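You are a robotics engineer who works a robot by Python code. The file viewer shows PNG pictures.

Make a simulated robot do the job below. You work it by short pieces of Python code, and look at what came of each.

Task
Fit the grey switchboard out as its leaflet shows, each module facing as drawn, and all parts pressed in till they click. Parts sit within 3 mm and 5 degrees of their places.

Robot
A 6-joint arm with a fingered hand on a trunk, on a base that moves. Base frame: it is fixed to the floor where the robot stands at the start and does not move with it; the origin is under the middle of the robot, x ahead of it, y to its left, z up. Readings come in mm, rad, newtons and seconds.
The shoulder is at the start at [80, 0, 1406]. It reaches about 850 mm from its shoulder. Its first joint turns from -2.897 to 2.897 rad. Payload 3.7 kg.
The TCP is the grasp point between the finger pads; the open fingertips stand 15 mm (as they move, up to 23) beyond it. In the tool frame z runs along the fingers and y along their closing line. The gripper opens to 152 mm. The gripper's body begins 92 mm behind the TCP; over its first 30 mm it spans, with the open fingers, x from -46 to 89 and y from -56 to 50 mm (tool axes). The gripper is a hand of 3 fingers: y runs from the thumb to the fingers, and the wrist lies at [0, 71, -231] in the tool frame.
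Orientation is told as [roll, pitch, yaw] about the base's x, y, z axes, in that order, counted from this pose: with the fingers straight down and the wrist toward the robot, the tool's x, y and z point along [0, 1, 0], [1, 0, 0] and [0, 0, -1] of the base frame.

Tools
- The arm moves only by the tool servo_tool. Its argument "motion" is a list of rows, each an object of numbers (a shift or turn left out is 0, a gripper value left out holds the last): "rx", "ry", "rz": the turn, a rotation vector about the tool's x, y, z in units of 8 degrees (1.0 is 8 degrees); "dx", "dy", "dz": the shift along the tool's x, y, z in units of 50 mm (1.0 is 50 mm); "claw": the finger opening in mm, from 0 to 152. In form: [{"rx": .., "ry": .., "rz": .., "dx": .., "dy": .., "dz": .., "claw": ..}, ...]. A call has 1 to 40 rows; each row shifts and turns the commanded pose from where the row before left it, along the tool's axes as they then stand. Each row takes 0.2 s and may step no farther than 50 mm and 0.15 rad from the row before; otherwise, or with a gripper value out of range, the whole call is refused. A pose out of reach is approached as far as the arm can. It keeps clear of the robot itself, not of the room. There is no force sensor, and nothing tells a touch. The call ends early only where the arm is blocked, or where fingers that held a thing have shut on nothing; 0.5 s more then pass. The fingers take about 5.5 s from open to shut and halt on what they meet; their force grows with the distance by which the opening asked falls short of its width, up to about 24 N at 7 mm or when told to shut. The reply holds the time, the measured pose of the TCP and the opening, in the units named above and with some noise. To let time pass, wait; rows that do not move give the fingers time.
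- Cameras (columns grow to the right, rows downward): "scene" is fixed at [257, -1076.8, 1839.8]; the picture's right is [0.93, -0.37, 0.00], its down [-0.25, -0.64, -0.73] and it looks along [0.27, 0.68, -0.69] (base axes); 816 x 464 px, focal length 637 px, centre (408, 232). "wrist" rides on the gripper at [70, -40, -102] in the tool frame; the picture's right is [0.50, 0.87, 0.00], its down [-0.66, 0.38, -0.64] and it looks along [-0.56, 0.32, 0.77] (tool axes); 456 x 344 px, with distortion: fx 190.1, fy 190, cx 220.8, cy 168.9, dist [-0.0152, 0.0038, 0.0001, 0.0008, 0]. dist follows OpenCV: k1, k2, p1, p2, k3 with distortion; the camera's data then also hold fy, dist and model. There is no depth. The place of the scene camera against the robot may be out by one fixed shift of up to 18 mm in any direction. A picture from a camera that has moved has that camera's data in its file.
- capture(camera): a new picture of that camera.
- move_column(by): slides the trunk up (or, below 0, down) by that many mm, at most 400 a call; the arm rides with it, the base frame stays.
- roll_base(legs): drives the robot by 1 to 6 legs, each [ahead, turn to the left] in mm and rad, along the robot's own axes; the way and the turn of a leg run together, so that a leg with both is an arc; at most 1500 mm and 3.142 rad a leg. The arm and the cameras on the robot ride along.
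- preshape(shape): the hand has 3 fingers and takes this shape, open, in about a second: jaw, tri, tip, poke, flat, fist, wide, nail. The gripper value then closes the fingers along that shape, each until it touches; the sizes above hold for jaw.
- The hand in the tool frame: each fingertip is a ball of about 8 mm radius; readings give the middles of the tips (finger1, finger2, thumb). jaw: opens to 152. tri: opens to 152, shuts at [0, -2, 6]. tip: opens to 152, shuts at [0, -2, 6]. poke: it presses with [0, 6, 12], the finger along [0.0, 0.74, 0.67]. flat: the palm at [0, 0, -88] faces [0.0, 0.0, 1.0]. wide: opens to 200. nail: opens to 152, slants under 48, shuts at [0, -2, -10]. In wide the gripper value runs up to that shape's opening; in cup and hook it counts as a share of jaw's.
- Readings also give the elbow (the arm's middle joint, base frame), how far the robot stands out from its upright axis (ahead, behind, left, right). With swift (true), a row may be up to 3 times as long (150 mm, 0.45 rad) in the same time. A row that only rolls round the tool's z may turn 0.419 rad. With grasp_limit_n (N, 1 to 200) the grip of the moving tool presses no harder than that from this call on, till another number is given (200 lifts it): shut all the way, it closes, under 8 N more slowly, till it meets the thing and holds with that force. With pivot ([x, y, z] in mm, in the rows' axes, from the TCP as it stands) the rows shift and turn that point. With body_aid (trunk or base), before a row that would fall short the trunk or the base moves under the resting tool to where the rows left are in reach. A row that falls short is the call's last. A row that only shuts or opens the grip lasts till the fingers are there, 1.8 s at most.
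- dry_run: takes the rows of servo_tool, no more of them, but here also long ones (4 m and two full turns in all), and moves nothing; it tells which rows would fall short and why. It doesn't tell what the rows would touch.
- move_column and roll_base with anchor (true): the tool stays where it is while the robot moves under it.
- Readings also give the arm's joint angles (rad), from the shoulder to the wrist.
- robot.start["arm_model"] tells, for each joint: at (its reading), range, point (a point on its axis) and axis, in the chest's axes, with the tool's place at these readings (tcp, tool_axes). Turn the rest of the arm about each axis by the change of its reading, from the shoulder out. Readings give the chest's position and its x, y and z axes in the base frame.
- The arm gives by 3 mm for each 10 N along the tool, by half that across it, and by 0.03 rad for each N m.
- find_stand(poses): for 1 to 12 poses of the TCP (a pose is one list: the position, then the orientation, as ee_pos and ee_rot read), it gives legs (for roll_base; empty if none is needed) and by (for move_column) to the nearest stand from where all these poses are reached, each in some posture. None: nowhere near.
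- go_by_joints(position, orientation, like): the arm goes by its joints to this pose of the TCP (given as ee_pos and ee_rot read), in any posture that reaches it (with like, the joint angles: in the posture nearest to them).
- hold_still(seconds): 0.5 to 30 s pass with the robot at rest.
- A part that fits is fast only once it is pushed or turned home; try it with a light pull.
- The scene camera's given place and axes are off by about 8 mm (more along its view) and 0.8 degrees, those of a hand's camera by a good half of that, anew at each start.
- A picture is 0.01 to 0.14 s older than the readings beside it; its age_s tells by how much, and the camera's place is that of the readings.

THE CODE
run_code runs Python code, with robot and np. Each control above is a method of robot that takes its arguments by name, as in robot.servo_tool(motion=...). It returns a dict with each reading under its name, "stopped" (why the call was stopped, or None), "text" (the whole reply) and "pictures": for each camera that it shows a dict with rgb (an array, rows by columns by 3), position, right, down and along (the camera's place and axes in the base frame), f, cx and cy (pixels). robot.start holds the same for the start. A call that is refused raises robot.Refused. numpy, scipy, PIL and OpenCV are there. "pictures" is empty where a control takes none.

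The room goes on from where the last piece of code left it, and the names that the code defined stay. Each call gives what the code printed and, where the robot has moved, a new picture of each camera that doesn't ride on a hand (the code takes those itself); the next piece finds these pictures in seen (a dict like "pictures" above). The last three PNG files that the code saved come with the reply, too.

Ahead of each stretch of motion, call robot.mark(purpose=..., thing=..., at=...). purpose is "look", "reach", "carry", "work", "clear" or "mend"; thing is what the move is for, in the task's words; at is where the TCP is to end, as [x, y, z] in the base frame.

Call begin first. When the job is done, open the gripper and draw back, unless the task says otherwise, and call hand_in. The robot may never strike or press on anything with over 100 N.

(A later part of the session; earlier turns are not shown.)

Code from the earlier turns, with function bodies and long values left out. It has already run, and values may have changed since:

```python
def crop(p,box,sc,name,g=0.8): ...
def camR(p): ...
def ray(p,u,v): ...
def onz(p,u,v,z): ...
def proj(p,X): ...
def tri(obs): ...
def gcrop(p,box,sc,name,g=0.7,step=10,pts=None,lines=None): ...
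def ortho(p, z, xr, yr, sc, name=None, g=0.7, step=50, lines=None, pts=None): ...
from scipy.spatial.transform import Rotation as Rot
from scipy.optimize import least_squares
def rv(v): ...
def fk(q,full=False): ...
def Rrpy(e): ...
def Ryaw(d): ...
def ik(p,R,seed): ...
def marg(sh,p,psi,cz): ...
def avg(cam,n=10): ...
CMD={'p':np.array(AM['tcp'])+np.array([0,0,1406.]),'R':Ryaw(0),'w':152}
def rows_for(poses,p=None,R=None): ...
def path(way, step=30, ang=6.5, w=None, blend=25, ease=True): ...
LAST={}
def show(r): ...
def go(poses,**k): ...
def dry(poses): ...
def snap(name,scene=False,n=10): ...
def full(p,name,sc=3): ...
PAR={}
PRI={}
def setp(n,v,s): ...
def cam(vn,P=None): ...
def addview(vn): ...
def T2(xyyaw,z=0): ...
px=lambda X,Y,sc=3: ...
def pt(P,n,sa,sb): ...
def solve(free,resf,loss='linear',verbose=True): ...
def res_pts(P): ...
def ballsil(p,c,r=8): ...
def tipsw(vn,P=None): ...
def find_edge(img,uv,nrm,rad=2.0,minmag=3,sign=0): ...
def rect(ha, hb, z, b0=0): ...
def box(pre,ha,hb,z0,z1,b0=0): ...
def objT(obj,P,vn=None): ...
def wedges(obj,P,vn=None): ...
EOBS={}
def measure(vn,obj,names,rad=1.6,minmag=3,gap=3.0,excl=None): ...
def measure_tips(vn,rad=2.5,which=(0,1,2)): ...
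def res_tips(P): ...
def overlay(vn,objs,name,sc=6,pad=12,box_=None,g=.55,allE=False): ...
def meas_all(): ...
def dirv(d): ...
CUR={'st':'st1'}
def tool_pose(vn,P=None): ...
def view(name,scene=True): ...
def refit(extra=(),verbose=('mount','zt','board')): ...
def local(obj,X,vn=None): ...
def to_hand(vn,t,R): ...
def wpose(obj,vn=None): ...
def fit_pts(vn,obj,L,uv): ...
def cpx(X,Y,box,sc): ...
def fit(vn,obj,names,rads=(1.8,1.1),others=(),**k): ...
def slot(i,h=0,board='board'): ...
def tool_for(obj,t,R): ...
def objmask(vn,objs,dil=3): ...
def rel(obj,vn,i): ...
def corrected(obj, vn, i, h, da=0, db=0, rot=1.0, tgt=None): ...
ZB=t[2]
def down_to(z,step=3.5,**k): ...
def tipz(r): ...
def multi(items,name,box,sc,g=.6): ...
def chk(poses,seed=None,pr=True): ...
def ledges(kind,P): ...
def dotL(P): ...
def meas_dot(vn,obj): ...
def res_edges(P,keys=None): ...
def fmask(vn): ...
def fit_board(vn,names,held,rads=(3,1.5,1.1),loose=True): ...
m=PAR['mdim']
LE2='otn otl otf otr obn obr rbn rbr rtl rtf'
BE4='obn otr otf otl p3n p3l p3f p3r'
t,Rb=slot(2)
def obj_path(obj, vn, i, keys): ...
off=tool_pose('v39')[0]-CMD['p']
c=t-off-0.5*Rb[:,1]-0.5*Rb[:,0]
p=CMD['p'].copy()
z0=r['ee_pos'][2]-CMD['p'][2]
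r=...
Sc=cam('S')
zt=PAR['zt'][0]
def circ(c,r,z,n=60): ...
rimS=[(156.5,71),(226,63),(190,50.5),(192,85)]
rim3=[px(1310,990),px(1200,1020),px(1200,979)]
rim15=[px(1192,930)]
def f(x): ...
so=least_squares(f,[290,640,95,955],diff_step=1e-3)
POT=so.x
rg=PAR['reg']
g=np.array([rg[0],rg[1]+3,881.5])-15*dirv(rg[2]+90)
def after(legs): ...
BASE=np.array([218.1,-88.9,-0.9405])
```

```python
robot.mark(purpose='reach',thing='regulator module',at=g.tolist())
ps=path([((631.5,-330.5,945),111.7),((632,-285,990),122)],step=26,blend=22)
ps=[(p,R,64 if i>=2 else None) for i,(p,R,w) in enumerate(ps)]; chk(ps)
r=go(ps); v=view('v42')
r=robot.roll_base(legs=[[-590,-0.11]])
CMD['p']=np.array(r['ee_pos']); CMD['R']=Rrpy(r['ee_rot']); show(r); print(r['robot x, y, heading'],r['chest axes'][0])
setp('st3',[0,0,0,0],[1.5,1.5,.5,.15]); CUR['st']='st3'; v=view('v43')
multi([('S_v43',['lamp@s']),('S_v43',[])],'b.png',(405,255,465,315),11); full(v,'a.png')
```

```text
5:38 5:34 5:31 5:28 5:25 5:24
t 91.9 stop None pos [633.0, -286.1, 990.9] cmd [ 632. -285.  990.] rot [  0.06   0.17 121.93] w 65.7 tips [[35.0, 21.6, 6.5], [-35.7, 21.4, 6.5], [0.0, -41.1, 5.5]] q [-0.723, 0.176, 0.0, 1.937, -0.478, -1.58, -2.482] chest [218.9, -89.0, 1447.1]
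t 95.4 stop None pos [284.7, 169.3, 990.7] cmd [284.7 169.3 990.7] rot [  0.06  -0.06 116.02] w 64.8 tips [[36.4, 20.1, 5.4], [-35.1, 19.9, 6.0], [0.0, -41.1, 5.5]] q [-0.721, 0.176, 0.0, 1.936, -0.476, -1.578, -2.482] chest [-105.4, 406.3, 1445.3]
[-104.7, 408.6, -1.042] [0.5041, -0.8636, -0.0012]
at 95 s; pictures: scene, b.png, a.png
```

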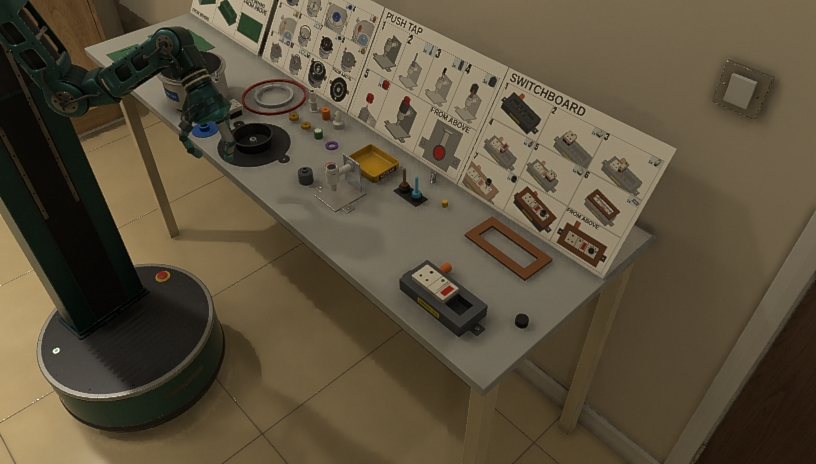

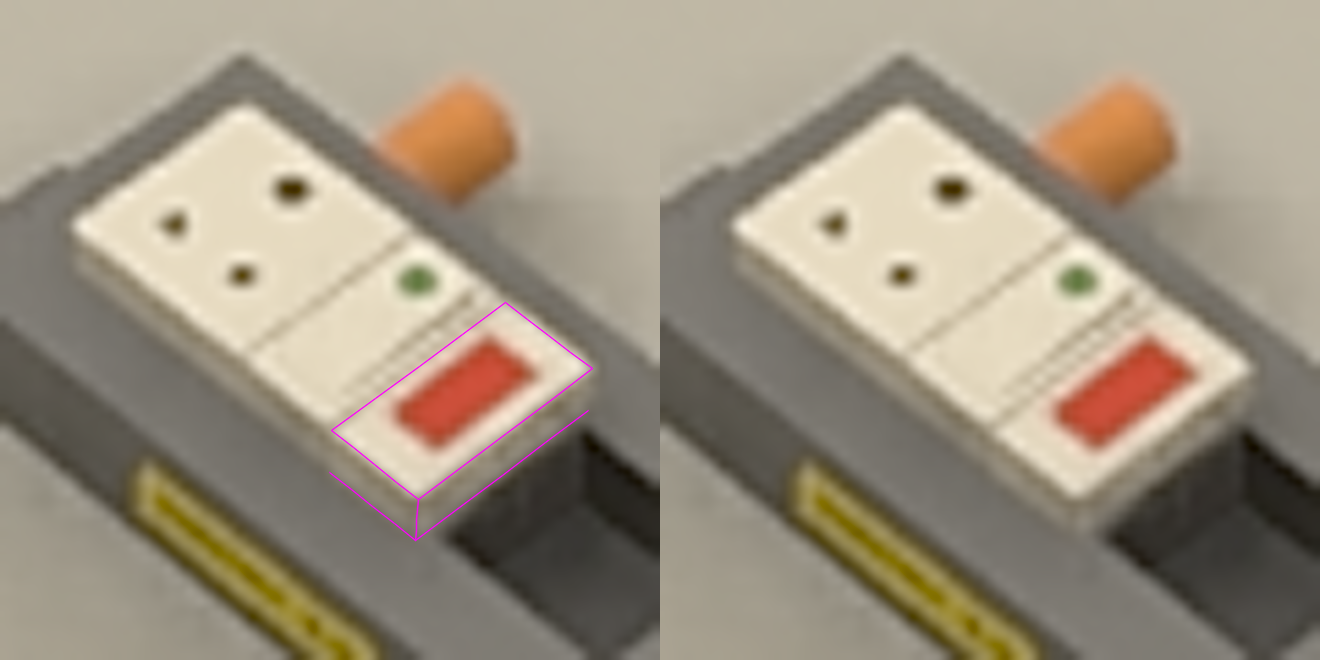

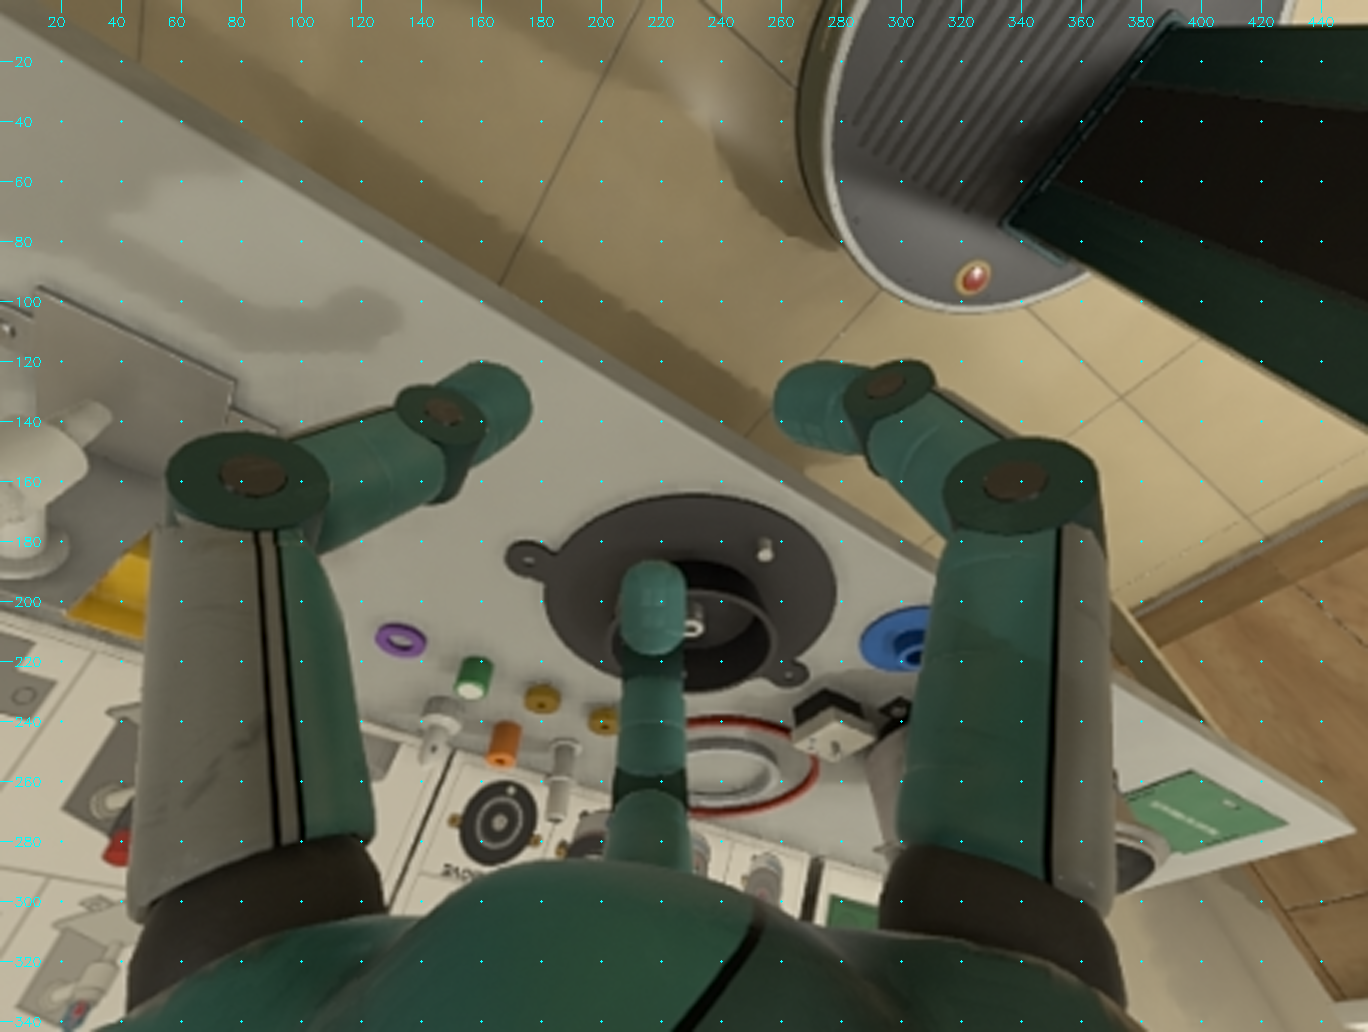

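```python
ps=path([((368,425,962),133)],step=34); chk(ps); d=robot.dry_run(motion=rows_for(ps))['text']; print(d)
if d.startswith('every'):
    r=go(ps); v=view('v44'); p=cam('v44')
    gcrop(p,(200,130,420,310),6,'a.png',g=.6,lines=[proj(p,circ(POT[:2],POT[2],POT[3]))]+[proj(p,e) for n,e in wedges('reg',PAR).items() if n[:2]=='ot'])
    gcrop(cam('v3'),(360,280,456,344),10,'b.png',g=.7)
```

```text
5:23 5:23 5:22 5:22 5:21 5:21 5:22 5:22 5:23 5:23
every row is in reach
fingertips at the last pose, as now bent (base frame): [[328.0, 416.0, 955.0], [380.0, 464.0, 955.0], [396.0, 396.0, 955.0]]
t 97.8 stop None pos [368.3, 426.2, 962.2] cmd [368. 425. 962.] rot [ -0.06   0.17 132.75] w 64.8 tips [[34.9, 19.6, 6.1], [-35.1, 19.9, 6.0], [0.0, -41.1, 5.5]] q [-1.388, 0.354, 0.0, 1.555, -0.635, -1.585, -2.089] chest [-106.7, 408.1, 1446.4]
at 98 s; pictures: scene, a.png, b.png
```

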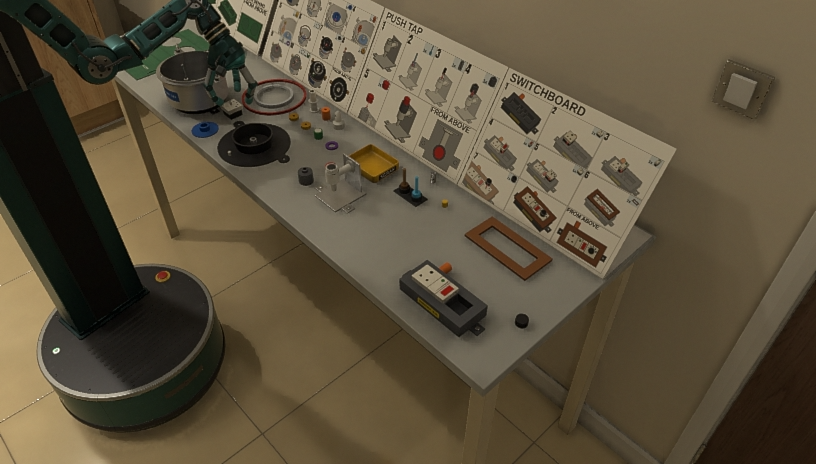

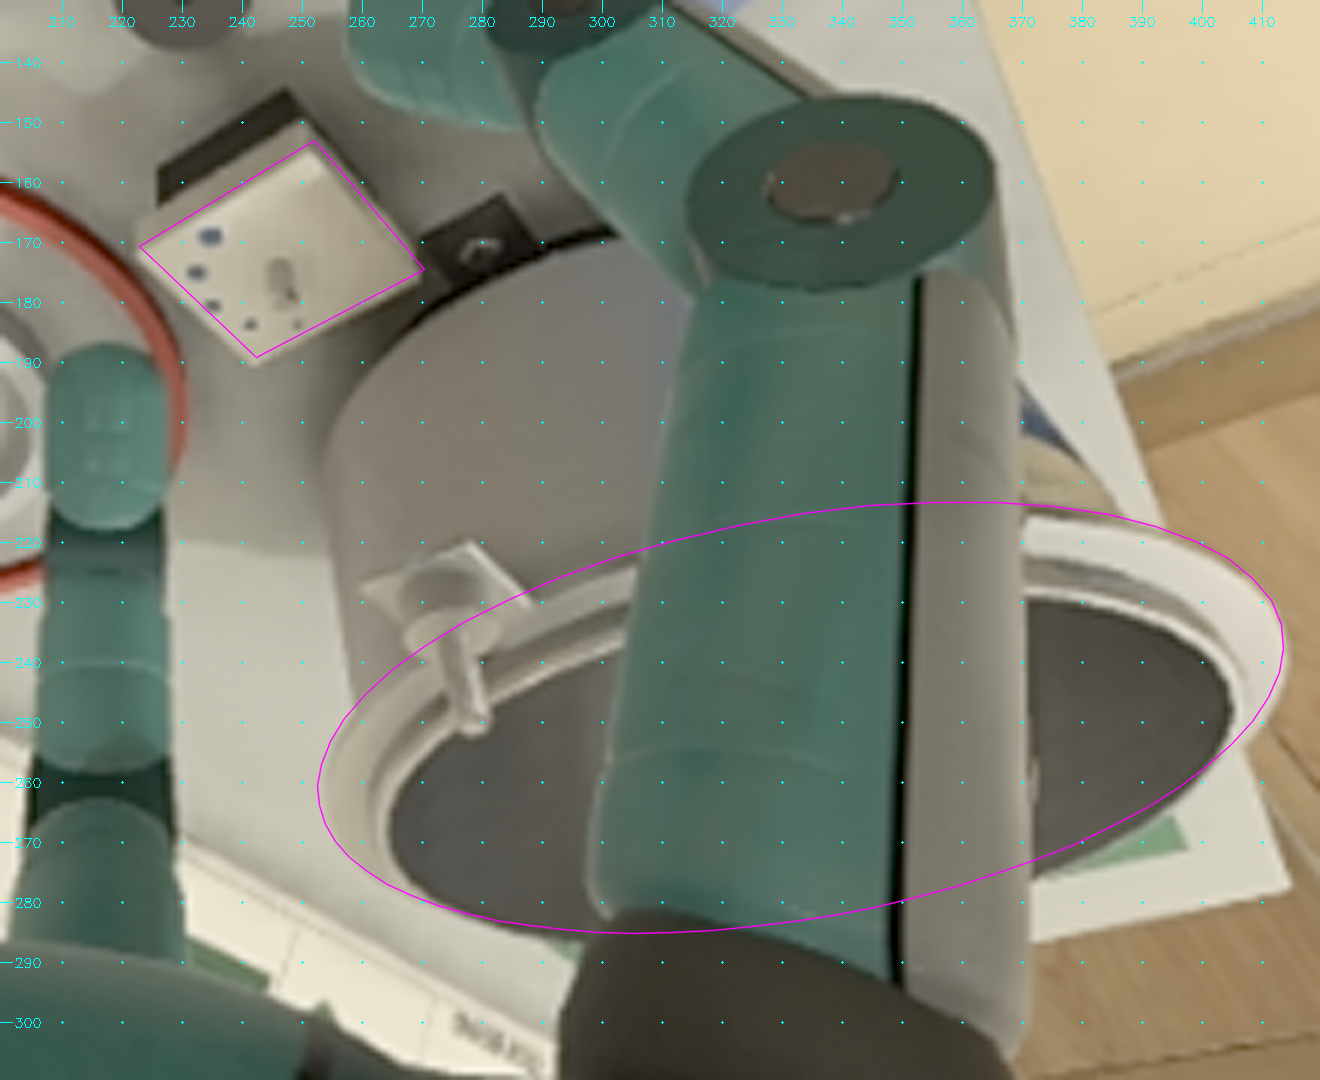

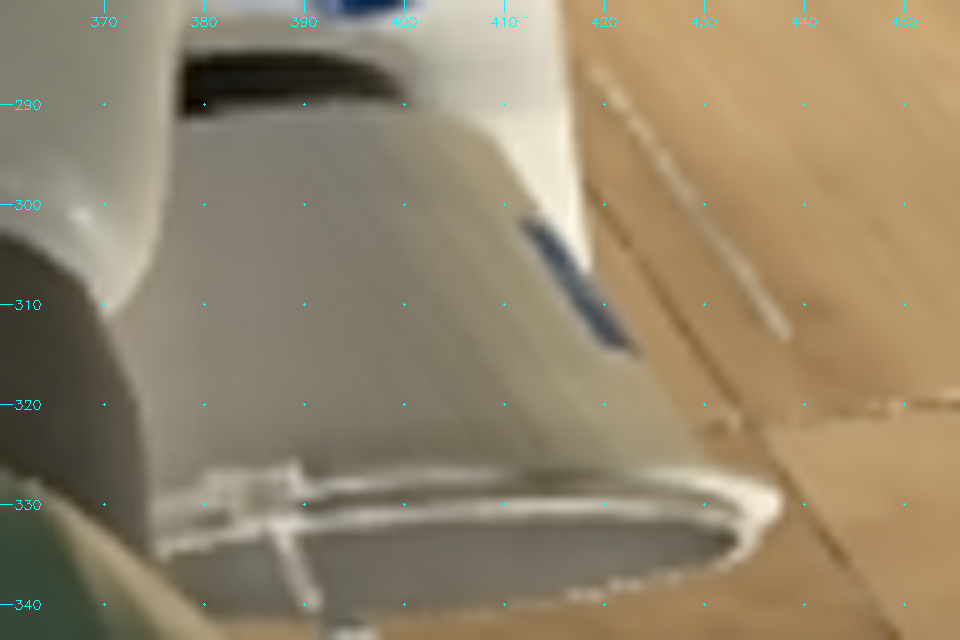

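```python
del EOBS[('S','reg')]; setp('reg',PAR['reg']+[0,1,0],[5,5,5])
fit('v44','reg','otn otl otf otr obr kbr kvfr',rads=(1.5,1),gap=2)
p=cam('v44'); BT,e=tri([(p,278.5,250.5),(Sc,215.3,71.3),(cam('v3'),391,340.5)]); print('bolt top',BT,e)
l1,e=tri([(p,278,220),(cam('v3'),389.5,326.5)]); print('lug',l1,e); l2=onz(p,259.5,227.5,l1[2]); print(l2)
tp,Rt=tool_pose('v44'); J=[]
for uv in [(147.5,136.5),(84,158),(56,160),(85,290),(45,305)]:
    o,d=ray(p,*uv); o_=Rt.T@(o-tp); d_=Rt.T@d; X=o_+d_*(10-o_[0])/d_[0]; print(X); J.append(X)
def hand_pts():
    # capsule centre lines with radii (tool frame) for an opening near 64
    seg=[((41,6),9),((-J[0][1],J[0][2]),11),((-J[1][1],J[1][2]),14),((38,-88),15)]; out=[]
    for ang in (30,150,270):
        u=np.array([np.cos(np.radians(ang)),np.sin(np.radians(ang))])
        for (a,ra),(b,rb) in zip(seg[:-1],seg[1:]):
            for s in np.linspace(0,1,10): rr,z=np.array(a)*(1-s)+np.array(b)*s; out.append([*(rr*u),z,ra*(1-s)+rb*s])
    for rr in (0,15,30,42):
        for th in np.linspace(0,2*np.pi,24): out.append([rr*np.cos(th),rr*np.sin(th),-98,10])
    return np.array(out)
HP=hand_pts()
OB=np.vstack([circ(POT[:2],94,954,200),circ(POT[:2],86,961,200)]+[circ(POT[:2],84,z,200) for z in range(865,955,10)]+[circ(BT[:2],3,z,8) for z in np.linspace(l1[2],BT[2],10)]+[np.linspace(l1,l2,8),circ(BT[:2],8,l1[2]+10,12)])
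def clear(p,R):
    W=HP[:,:3]@R.T+p; D=np.linalg.norm(W[:,None]-OB[None],axis=2)-HP[:,3:]; i,j=np.unravel_index(D.argmin(),D.shape); return round(D.min(),1),HP[i,:3].round(0).tolist()
rg=PAR['reg']
def reg_pose(tilt,db):
    R=rv(dirv(rg[2])*np.radians(tilt))@Ryaw(rg[2]+90); c=np.array([rg[0],rg[1],zt+26.0])+db*dirv(rg[2]+90)
    return c-R@np.array([0,16.5,6]),R
for tilt in (0,6,10,14):
    for db in (0,-6):
        g,R=reg_pose(tilt,db); print(tilt,db,g,clear(g,R),clear(g+[0,0,25]-20*dirv(111.8),R),'thumb tip',(g+R@[0,-41,6]),(R@[0,0,-1]).round(2))
```

```text
reg [358.93 514.52  21.46] +- [0.1  0.09 0.34]
rms 0.41799262501792717 {'otn': 11, 'otl': 14, 'otf': 12, 'otr': 15, 'obr': 15, 'kbr': 11, 'kvfr': 3}
bolt top [339.33 529.95 978.36] [np.float64(0.7600399033927825), np.float64(1.6698927525671456), np.float64(0.9124447475757914)]
lug [332.96 516.37 954.42] [np.float64(0.900495419691954), np.float64(0.9004954196919259)]
[353.58 525.41 954.42]
[ 10.   -47.59 -16.81]
[ 10.   -63.56 -46.72]
[ 10.   -69.97 -52.23]
[ 10.   -41.99 -88.56]
[ 10.   -48.37 -92.69]
0 0 [364.97 499.16 881.46] (np.float64(-7.6), [9.0, 41.0, -98.0]) (np.float64(19.2), [50.0, 29.0, -56.0]) thumb tip [379.97 461.01 875.46] [0. 0. 1.]
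0 -6 [367.16 493.58 881.46] (np.float64(-7.5), [9.0, 41.0, -98.0]) (np.float64(22.9), [50.0, 29.0, -56.0]) thumb tip [382.17 455.42 875.46] [0. 0. 1.]
6 0 [365.16 498.66 879.7 ] (np.float64(-3.3), [9.0, 41.0, -98.0]) (np.float64(23.4), [53.0, 30.0, -51.0]) thumb tip [379.85 461.3  869.45] [ 0.04 -0.1   0.99]
6 -6 [367.36 493.08 879.7 ] (np.float64(1.9), [9.0, 41.0, -98.0]) (np.float64(27.4), [53.0, 30.0, -51.0]) thumb tip [382.05 455.71 869.45] [ 0.04 -0.1   0.99]
10 0 [365.26 498.43 878.5 ] (np.float64(3.4), [9.0, 41.0, -98.0]) (np.float64(25.6), [52.0, 30.0, -40.0]) thumb tip [379.65 461.82 865.48] [ 0.06 -0.16  0.98]
10 -6 [367.45 492.84 878.5 ] (np.float64(9.1), [9.0, 41.0, -98.0]) (np.float64(29.8), [52.0, 30.0, -40.0]) thumb tip [381.85 456.23 865.48] [ 0.06 -0.16  0.98]
14 0 [365.32 498.27 877.29] (np.float64(10.6), [9.0, 41.0, -98.0]) (np.float64(27.8), [50.0, 29.0, -37.0]) thumb tip [379.34 462.6  861.55] [ 0.09 -0.23  0.97]
14 -6 [367.51 492.68 877.29] (np.float64(16.4), [9.0, 41.0, -98.0]) (np.float64(32.3), [52.0, 30.0, -40.0]) thumb tip [381.54 457.01 861.55] [ 0.09 -0.23  0.97]
at 98 s; pictures: none, as the robot has not moved
```

```python
print('lid edge',[onz(cam('v43'),*uv,zt+3).round(0) for uv in [(240,229.5),(255,225),(263,224.5),(269,223)]])
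g,GR=reg_pose(12,-8); g[2]+=0.5; up=-GR[:,2]
robot.mark(purpose='reach',thing='regulator module',at=g.tolist())
ps=path([(g+48*up-10*dirv(111.5),GR),(g+22*up-2*dirv(111.5),GR)],step=20,blend=14); chk(ps+[(g,GR,None)]); print([clear(p,R)[0] for p,R,_ in ps],clear(g+10*up,GR),clear(g,GR),g+GR@[0,-41,6])
d=robot.dry_run(motion=rows_for(ps+[(g,GR,None)]))['text']; print(d)
if d.startswith('every') and min(clear(p,R)[0] for p,R,_ in ps)>10:
    r=go(ps); v=view('v45'); p=cam('v45')
    gcrop(p,(150,100,370,330),5,'a.png',g=.6,lines=[proj(p,circ(POT[:2],POT[2],POT[3]))]+[proj(p,e) for n,e in wedges('reg',PAR).items() if n[:2]=='ot'],pts=proj(p,BT))
```

```text
lid edge [array([415., 445., 852.]), array([378., 448., 852.]), array([362., 456., 852.]), array([349., 458., 852.])]
5:23 5:21 5:20 5:19 5:19 5:22 5:23 5:27
[np.float64(52.3), np.float64(46.7), np.float64(43.9), np.float64(41.6), np.float64(30.2), np.float64(24.7), np.float64(23.8)] (np.float64(20.0), [48.0, 28.0, -60.0]) (np.float64(14.8), [9.0, 41.0, -98.0]) [382.44 454.73 864.01]
every row is in reach
fingertips at the last pose, as now bent (base frame): [[328.0, 498.0, 876.0], [393.0, 524.0, 876.0], [382.0, 455.0, 863.0]]
t 99.7 stop None pos [371.4, 487.0, 898.0] cmd [370.63 484.77 899.92] rot [ -0.17 -11.86 111.5 ] w 64.8 tips [[34.9, 19.6, 6.1], [-35.1, 19.9, 6.0], [0.0, -41.1, 5.5]] q [-1.414, 0.51, 0.0, 1.094, -0.492, -1.595, -1.587] chest [-106.7, 408.2, 1446.4]
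at 100 s; pictures: scene, a.png
```

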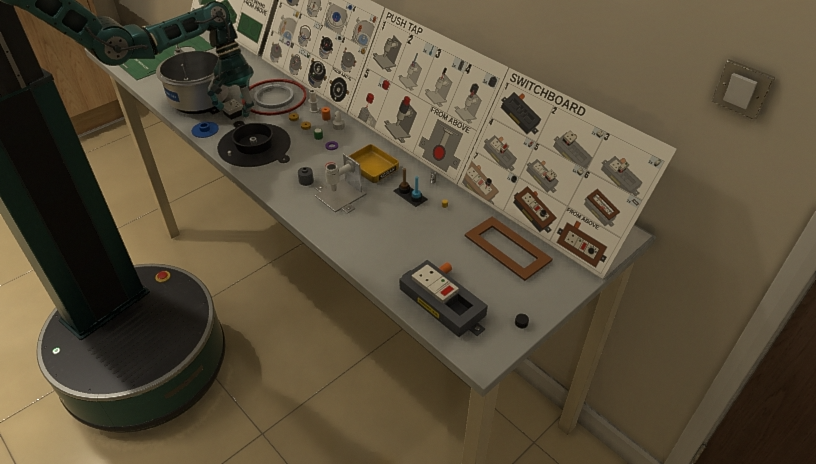

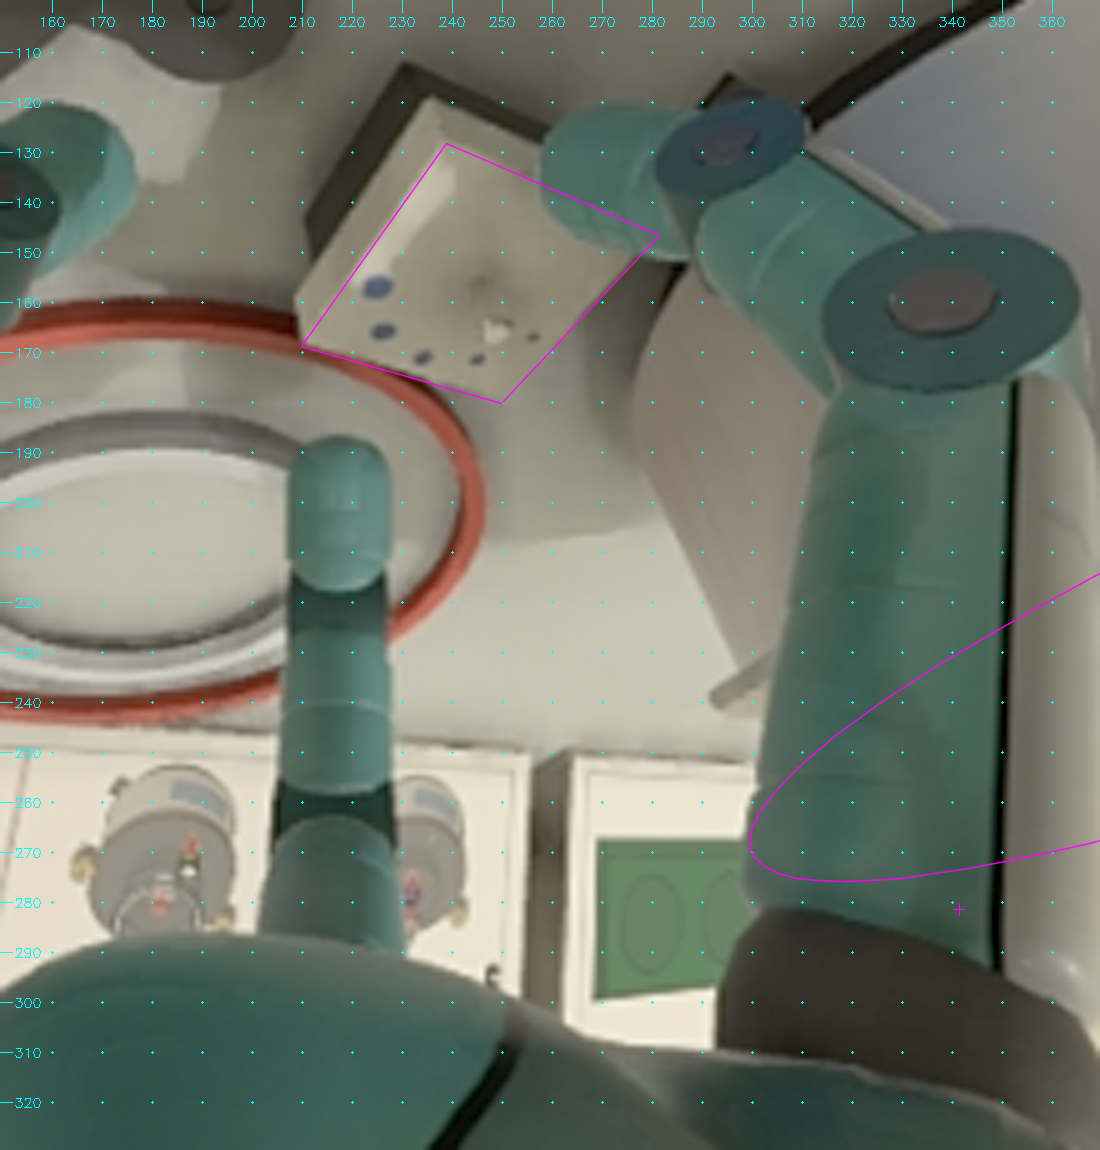

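```python
RE='otl otf obr obn kbr kbn kvfr'
PRI['t_v45'][1][:]=[1.5,1.5,.8,.15,.15,.25]
def fit_tool(vn,obj,names,rads=(2,1.1)):
    PRI['t_'+vn][1][:]=[1.5,1.5,.8,.15,.15,.25]
    for rad in rads:
        measure(vn,obj,names,rad=rad,gap=2); solve(['t_'+vn],lambda P:res_edges(P,[(vn,obj)]),verbose=rad==rads[-1])
fit_tool('v45','reg',RE); off=tool_pose('v45')[0]-CMD['p']; print('true-cmd',off)
g,GR=reg_pose(11,-7.5); g[2]+=0.9
r=go(path([(g-off*[1,1,.7],GR)],step=9,w=61)); v=view('v46')
fit_tool('v46','reg',RE); print(local('reg',tipsw('v46')),clear(*tool_pose('v46')))
overlay('v46',['reg'],'a.png',7,box_=(140,100,320,230),g=.6)
```

```text
t_v45 [ 0.42  0.24  0.49  0.01 -0.07 -0.3 ] +- [0.12 0.17 0.22 0.13 0.13 0.17]
true-cmd [ 1.2   2.46 -1.43]
t 100.9 stop None pos [368.0, 490.1, 879.8] cmd [366.82 488.93 880.1 ] rot [ -0.23 -11.17 111.5 ] w 60.8 tips [[32.6, 18.3, 6.4], [-33.5, 19.6, 6.3], [0.2, -38.8, 5.8]] q [-1.429, 0.51, 0.0, 1.018, -0.506, -1.536, -1.536] chest [-106.6, 408.1, 1446.4]
t_v46 [-0.29 -0.11 -0.9  -0.02 -0.07 -0.24] +- [0.09 0.15 0.19 0.13 0.13 0.17]
[[-33.31  -6.7   26.53]
 [ 32.79  -5.73  27.21]
 [ -1.1  -62.98  16.25]] (np.float64(13.8), [9.0, 41.0, -98.0])
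at 101 s; pictures: scene, a.png
```

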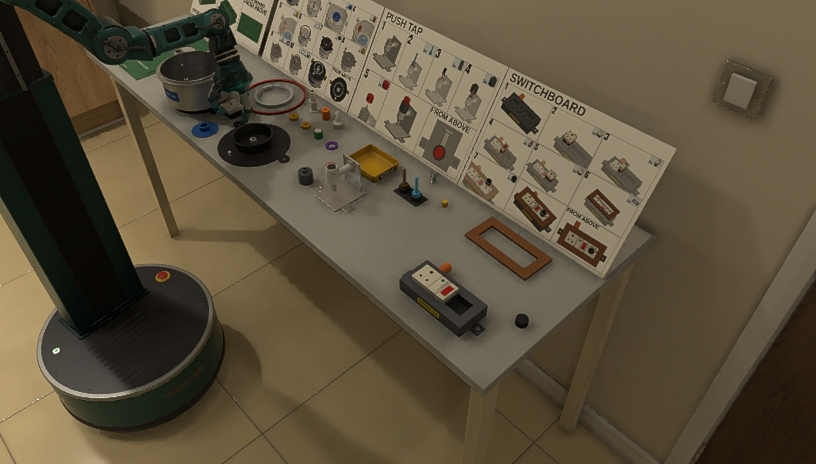

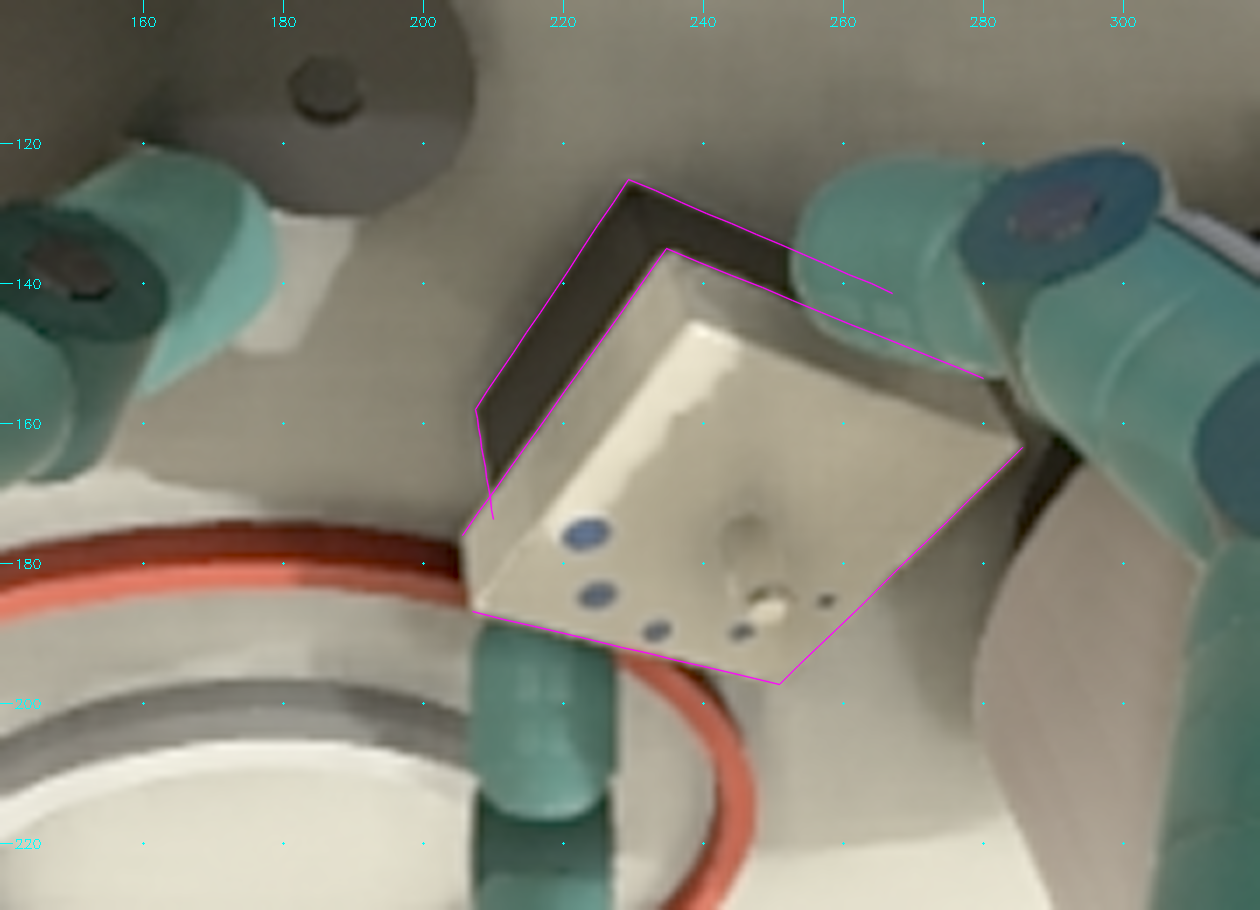

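```python
def blob(p,uv,rad):
    u,v=uv
    for it in range(3):
        iu,iv=int(round(u)),int(round(v)); n=int(rad)+3; a=p['rgb'][iv-n:iv+n+1,iu-n:iu+n+1,0]; Y,X=np.mgrid[-n:n+1,-n:n+1]; X=X+iu; Y=Y+iv; rr=np.hypot(X-u,Y-v)
        bg=np.percentile(a[(rr>rad)&(rr<rad+1.5)],50); w=np.clip(bg-a-0.15*(bg-a[rr<=rad].min()),0,None)*(rr<=rad); u,v=(X*w).sum()/w.sum(),(Y*w).sum()/w.sum()
    return np.array([u,v])
p=cam('v46'); bx=(140,100); RR=[4.5,3.8,3,2.6,2.4]
RD=np.array([local('reg',onz(p,*blob(p,cpx(*q,bx,7),r_),zt+PAR['mdim'][3]+.15)) for q,r_ in zip([(587,534),(597,595),(657,630),(742,632),(826,600)],RR)]); print(RD,np.hypot(RD[:,0],RD[:,1]),np.degrees(np.arctan2(RD[:,1],RD[:,0])))
ST,e=tri([(p,*cpx(768,611,bx,7)),(cam('v45'),249,166),(Sc,229.3,100.3)]); print('shaft top',local('reg',ST),e)
MARK={}
def meas_marks(vn,obj,idx=(0,1,2,4)):
    p=cam(vn); uv=proj(p,objT(obj,PAR,vn)(RD)); mk=fmask(vn)
    MARK[(vn,obj)]=[(i,blob(p,uv[i],RR[i])) for i in idx if not mk[int(uv[i][1]),int(uv[i][0])]]
_res_edges2=res_edges
def res_edges(P,keys=None):
    r=[_res_edges2(P,keys)]
    for (vn,obj),L in MARK.items():
        if (vn,obj) in (keys or EOBS) and L: r.append(((proj(cam(vn,P),objT(obj,P,vn)(RD[[i for i,_ in L]]))-np.array([q for _,q in L]))/.15).ravel())
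    return np.concatenate(r)
r=go([(CMD['p'],CMD['R'],0),(CMD['p'],CMD['R'],None),(CMD['p'],CMD['R'],None)],grasp_limit_n=14); v=view('v47'); PAR['t_v47'][:]=PAR['t_v46']*.7
o,R=wpose('reg'); setp('reg@h',to_hand('v47',o,R),[5,5,5,10,10,10])
overlay('v47',['reg@h'],'a.png',8,box_=(170,100,320,220),g=.6)
```

```text
[[  6.55 -16.32  30.99]
 [ 14.93  -9.94  30.99]
 [ 18.27   0.38  30.99]
 [ 14.91  10.55  30.99]
 [  6.51  17.11  30.99]] [17.59 17.93 18.27 18.27 18.31] [-68.13 -33.65   1.18  35.28  69.18]
shaft top [-4.78 -5.27 47.36] [np.float64(0.1412621249013531), np.float64(0.5275349133266138), np.float64(0.564974259738835)]
t 103.8 stop None pos [367.9, 490.1, 879.4] cmd [366.82 488.93 880.1 ] rot [ -0.23 -11.17 111.5 ] w 26.3 tips [[28.5, 15.7, 5.7], [-27.8, 16.1, 6.5], [0.4, -3.8, 2.5]] q [-1.429, 0.51, 0.0, 1.018, -0.506, -1.536, -1.536] chest [-106.6, 408.3, 1446.4]
at 104 s; pictures: scene, a.png
```

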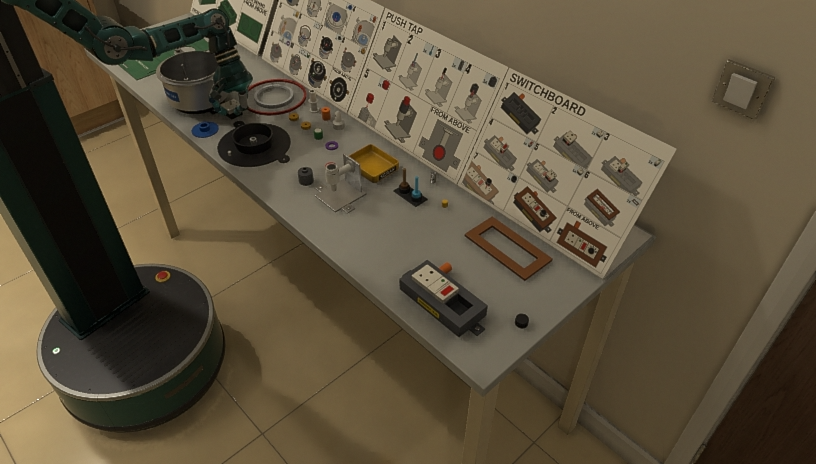

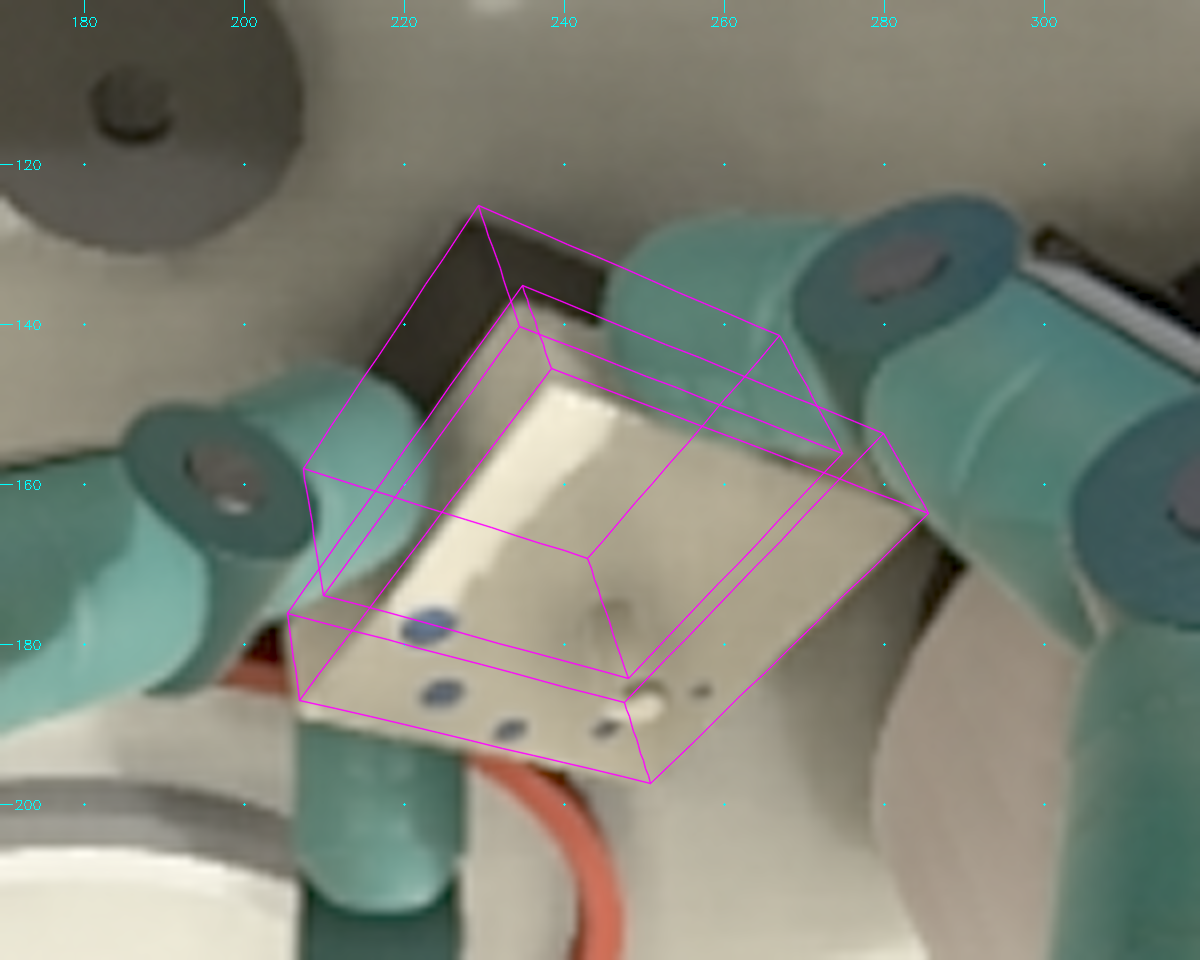

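```python
bx=(170,100)
fit_pts('v47','reg@h',list(RD[[0,1,2,4]])+[(-m[0]/2,-m[1]/2,m[3]),(-m[5]/2,-m[6]/2,0),(-m[0]/2,m[1]/2,m[3])],[cpx(*q,bx,8) for q in [(428,627),(442,694),(510,730),(700,692),(548,378),(475,214),(928,514)]])
meas_marks('v47','reg@h'); fit('v47','reg@h','otl otf obr obn kbr kbn otr:0.5:1 otn',rads=(1.3,1),gap=2)
o,R=wpose('reg@h','v47'); print(o,Rot.from_matrix(R).as_euler('xyz',degrees=True)); print(local('reg@h',tipsw('v47'),'v47'))
tp,TR=tool_for('reg@h',*slot(3,8))
robot.mark(purpose='carry',thing='regulator module',at=(tp-[0,0,17]).tolist())
Rd=rv([0,0,-.116])@TR
ps=path([(CMD['p']+[0,0,28]-7*dirv(111.5),CMD['R']),((378,425,960),CMD['R']),((262,140,975),Rd)],step=32,blend=18)
chk(ps); print([clear(p,R)[0] for p,R,_ in ps[:6]]); d=robot.dry_run(motion=rows_for(ps))['text']; print(d)
if d.startswith('every'):
    r=go(ps)
    if r['stopped'] is None and abs(r['fingertips'][0][0])>25:
        r=robot.roll_base(legs=[[658,0.116]])
        CMD['p']=np.array(r['ee_pos']); CMD['R']=Rrpy(r['ee_rot']); show(r); print(r['robot x, y, heading'])
        setp('st4',[0,0,0,0],[1.5,1.5,.5,.15]); CUR['st']='st4'; v=view('v48')
        overlay('v48',['reg@h','board'],'a.png',5,box_=(110,20,350,230),g=.6)
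```

```text
reg@h [ 18.63  -0.79 -32.46 -13.24   0.56 -89.54] +- [0.13 0.16 0.18 0.15 0.19 0.14]
rms 0.389657966963021 {'otl': 18, 'otf': 11, 'obr': 7, 'obn': 3, 'kbr': 10, 'kbn': 8, 'otr': 10, 'otn': 11}
[359.64 513.23 850.53] [-2.1   0.2  21.85]
[[-29.58  -8.68  25.15]
 [ 26.73  -8.67  24.89]
 [ -1.67 -28.68  24.01]]
5:24 5:19 5:17 5:14 5:13 5:12 5:12 5:12 5:13 5:13 5:14 5:15 5:16 5:17 5:17
[np.float64(21.8), np.float64(31.6), np.float64(51.0), np.float64(71.6), np.float64(91.1), np.float64(112.5)]
every row is in reach
fingertips at the last pose, as now bent (base frame): [[230.0, 150.0, 973.0], [284.0, 164.0, 972.0], [262.0, 138.0, 970.0]]
t 107.3 stop None pos [260.6, 140.5, 974.3] cmd [262. 140. 975.] rot [ -0.57 -13.24 104.51] w 25.4 tips [[27.6, 15.9, 5.3], [-28.0, 15.7, 4.7], [-0.8, -3.4, 3.9]] q [-0.522, 0.26, 0.0, 1.789, -0.325, -1.698, -2.44] chest [-106.7, 408.1, 1446.4]
t 111.5 stop None pos [652.5, -359.6, 972.7] cmd [ 652.5 -359.6  972.7] rot [ -0.52 -13.24 110.98] w 25.2 tips [[27.6, 15.9, 5.3], [-28.6, 16.0, 6.5], [-0.8, -3.4, 3.9]] q [-0.524, 0.262, 0.0, 1.787, -0.328, -1.696, -2.438] chest [256.8, -138.7, 1446.5]
[255.7, -137.4, -0.924]
at 112 s; pictures: scene, a.png
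```

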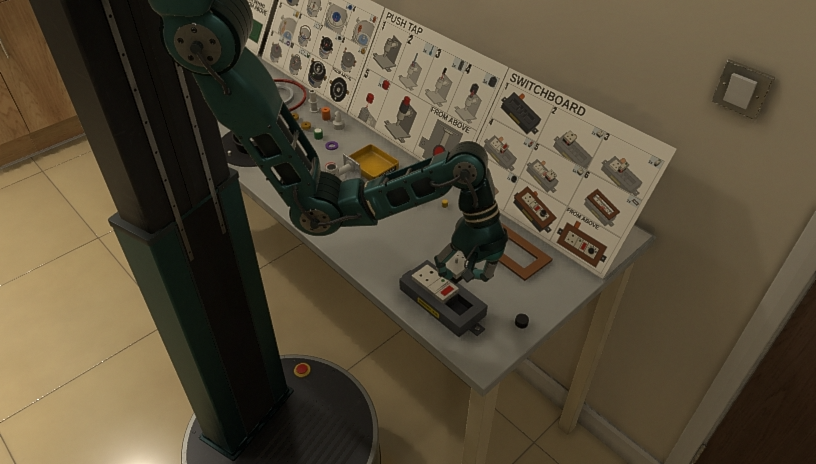

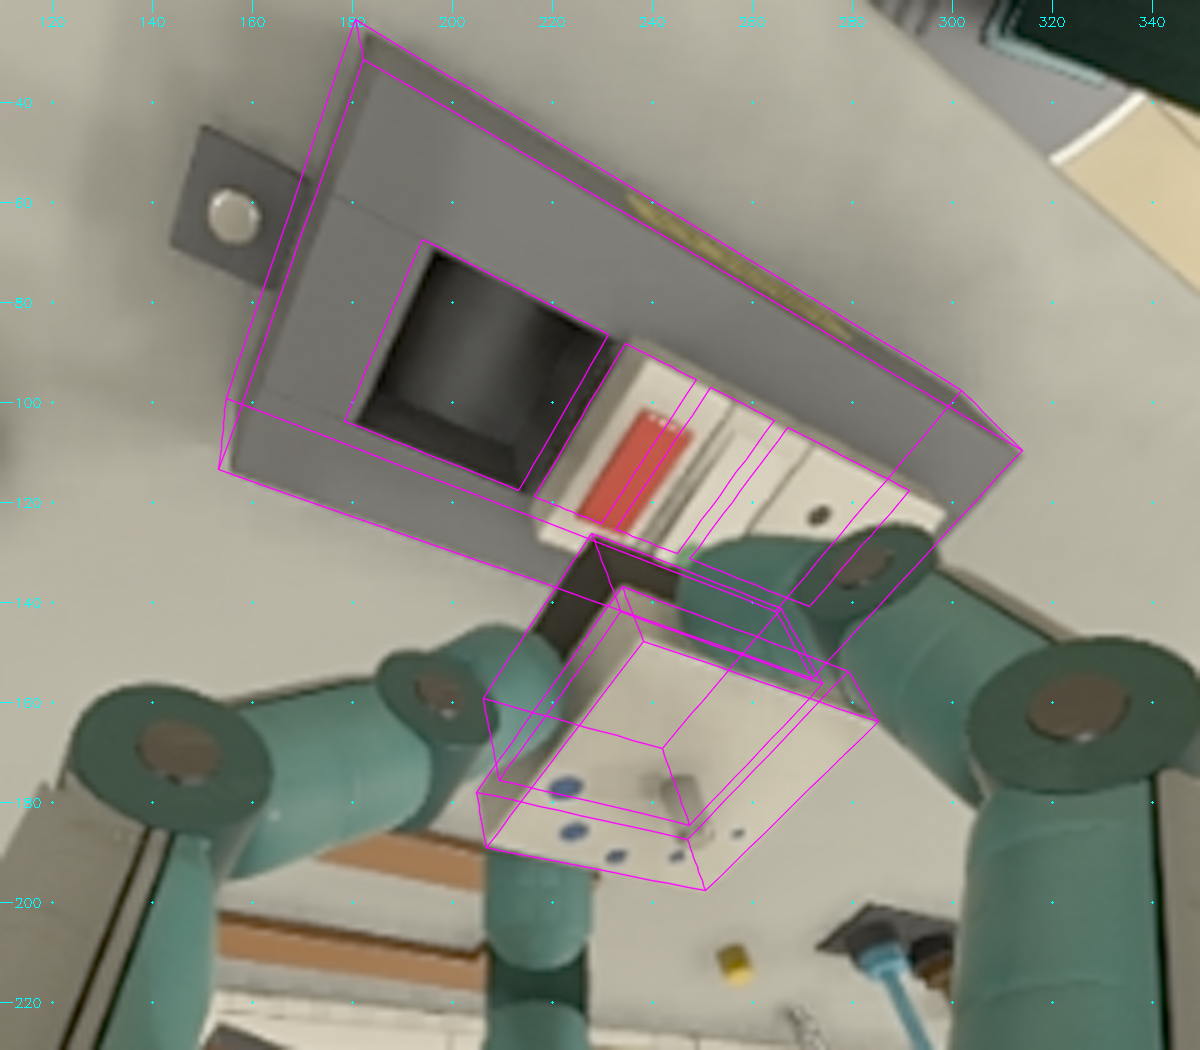

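```python
PAR['st4'][:2]=(-2.3*dirv(111.7))[:2]
HELD=['reg@h','socket@w','switch@s','lamp@s']; BE7='obn otr otf otl p3n p3f p3r'
fit_board('v48',BE7,HELD,rads=(1.8,1.1))
x0=PAR['reg@h'].copy(); meas_marks('v48','reg@h'); RE2='otl otf obr obn otr:0.5:1 otn'
fit('v48','reg@h',RE2+' kbr kbn',rads=(1.2,1),gap=2); print('change',PAR['reg@h']-x0); rel('reg@h','v48',3); print('true-cmd',tool_pose('v48')[0]-CMD['p'])
tp,TR=corrected('reg@h','v48',3,7,db=-.5)
r=robot.move_column(by=-32); CMD['p'][2]-=32; show(r)
ps=path([(tp+[0,0,12],TR),(tp,TR)],step=12,blend=5); print([(p-tp).round(1).tolist() for p,_,_ in ps])
r=go(ps); v=view('v49')
fit_board('v49',BE7,HELD,rads=(2.5,1.1))
x0=PAR['reg@h'].copy(); meas_marks('v49','reg@h')
fit('v49','reg@h',RE2,rads=(1,),gap=2,others=[('v48','reg@h')]); print('change',PAR['reg@h']-x0); rel('reg@h','v49',3); print('true-cmd',tool_pose('v49')[0]-CMD['p'])
overlay('v49',['reg@h','board'],'a.png',7,box_=(150,60,320,215),g=.45)
```

```text
t_v48 [-0.32 -0.39  0.74  0.05  0.01  0.19] +- [0.24 0.17 0.24 0.11 0.11 0.09]
board rms 0.2773161438038677
reg@h [ 19.01  -0.91 -32.62 -11.96   0.27 -89.61] +- [0.13 0.16 0.19 0.15 0.18 0.13]
rms 0.43575380075186776 {'otl': 22, 'otf': 8, 'obr': 8, 'obn': 4, 'otr': 10, 'otn': 12, 'kbr': 10, 'kbn': 8}
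change [ 0.38 -0.11 -0.16  1.28 -0.29 -0.07]
reg@h in slot frame: a,b,z [ 8.71 23.52 65.5 ] rpy [ 1.33 -0.34 -0.22]
true-cmd [ 0.53 -2.53  0.74]
t 112.6 stop None pos [651.9, -361.4, 943.1] cmd [ 652.5 -359.6  940.7] rot [ -0.52 -13.12 110.98] w 25.2 tips [[27.6, 15.9, 5.3], [-28.6, 16.0, 6.5], [-0.8, -3.4, 3.9]] q [-0.525, 0.262, 0.0, 1.787, -0.328, -1.698, -2.436] chest [255.4, -138.1, 1413.3]
[[-0.7, 21.1, 23.8], [-0.4, 11.8, 18.6], [-0.1, 2.8, 13.3], [0.0, 0.0, 4.3], [0.0, 0.0, 0.0]]
t 114.1 stop None pos [654.1, -386.8, 914.6] cmd [ 653.3  -384.45  914.8 ] rot [ -0.4  -11.75 110.98] w 25.3 tips [[27.6, 15.9, 5.3], [-27.7, 15.9, 4.9], [0.2, -5.4, 4.1]] q [-0.478, 0.262, 0.0, 1.677, -0.326, -1.564, -2.447] chest [255.7, -138.2, 1413.3]
t_v49 [-0.56  1.94  0.33 -0.05  0.03  0.21] +- [0.14 0.15 0.33 0.12 0.14 0.09]
board rms 0.2951903598287053
reg@h [ 19.04  -0.95 -32.66 -11.87   0.24 -89.57] +- [0.12 0.14 0.16 0.12 0.14 0.1 ]
rms 0.46673504908110025 {'otl': 21, 'otf': 8, 'obr': 8, 'obn': 4, 'otr': 12, 'otn': 12}
change [ 0.03 -0.04 -0.04  0.09 -0.03  0.03]
reg@h in slot frame: a,b,z [ 0.71 -0.81  6.25] rpy [-0.16 -0.2  -0.14]
true-cmd [ 1.09 -2.54  0.13]
at 114 s; pictures: scene, a.png
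```

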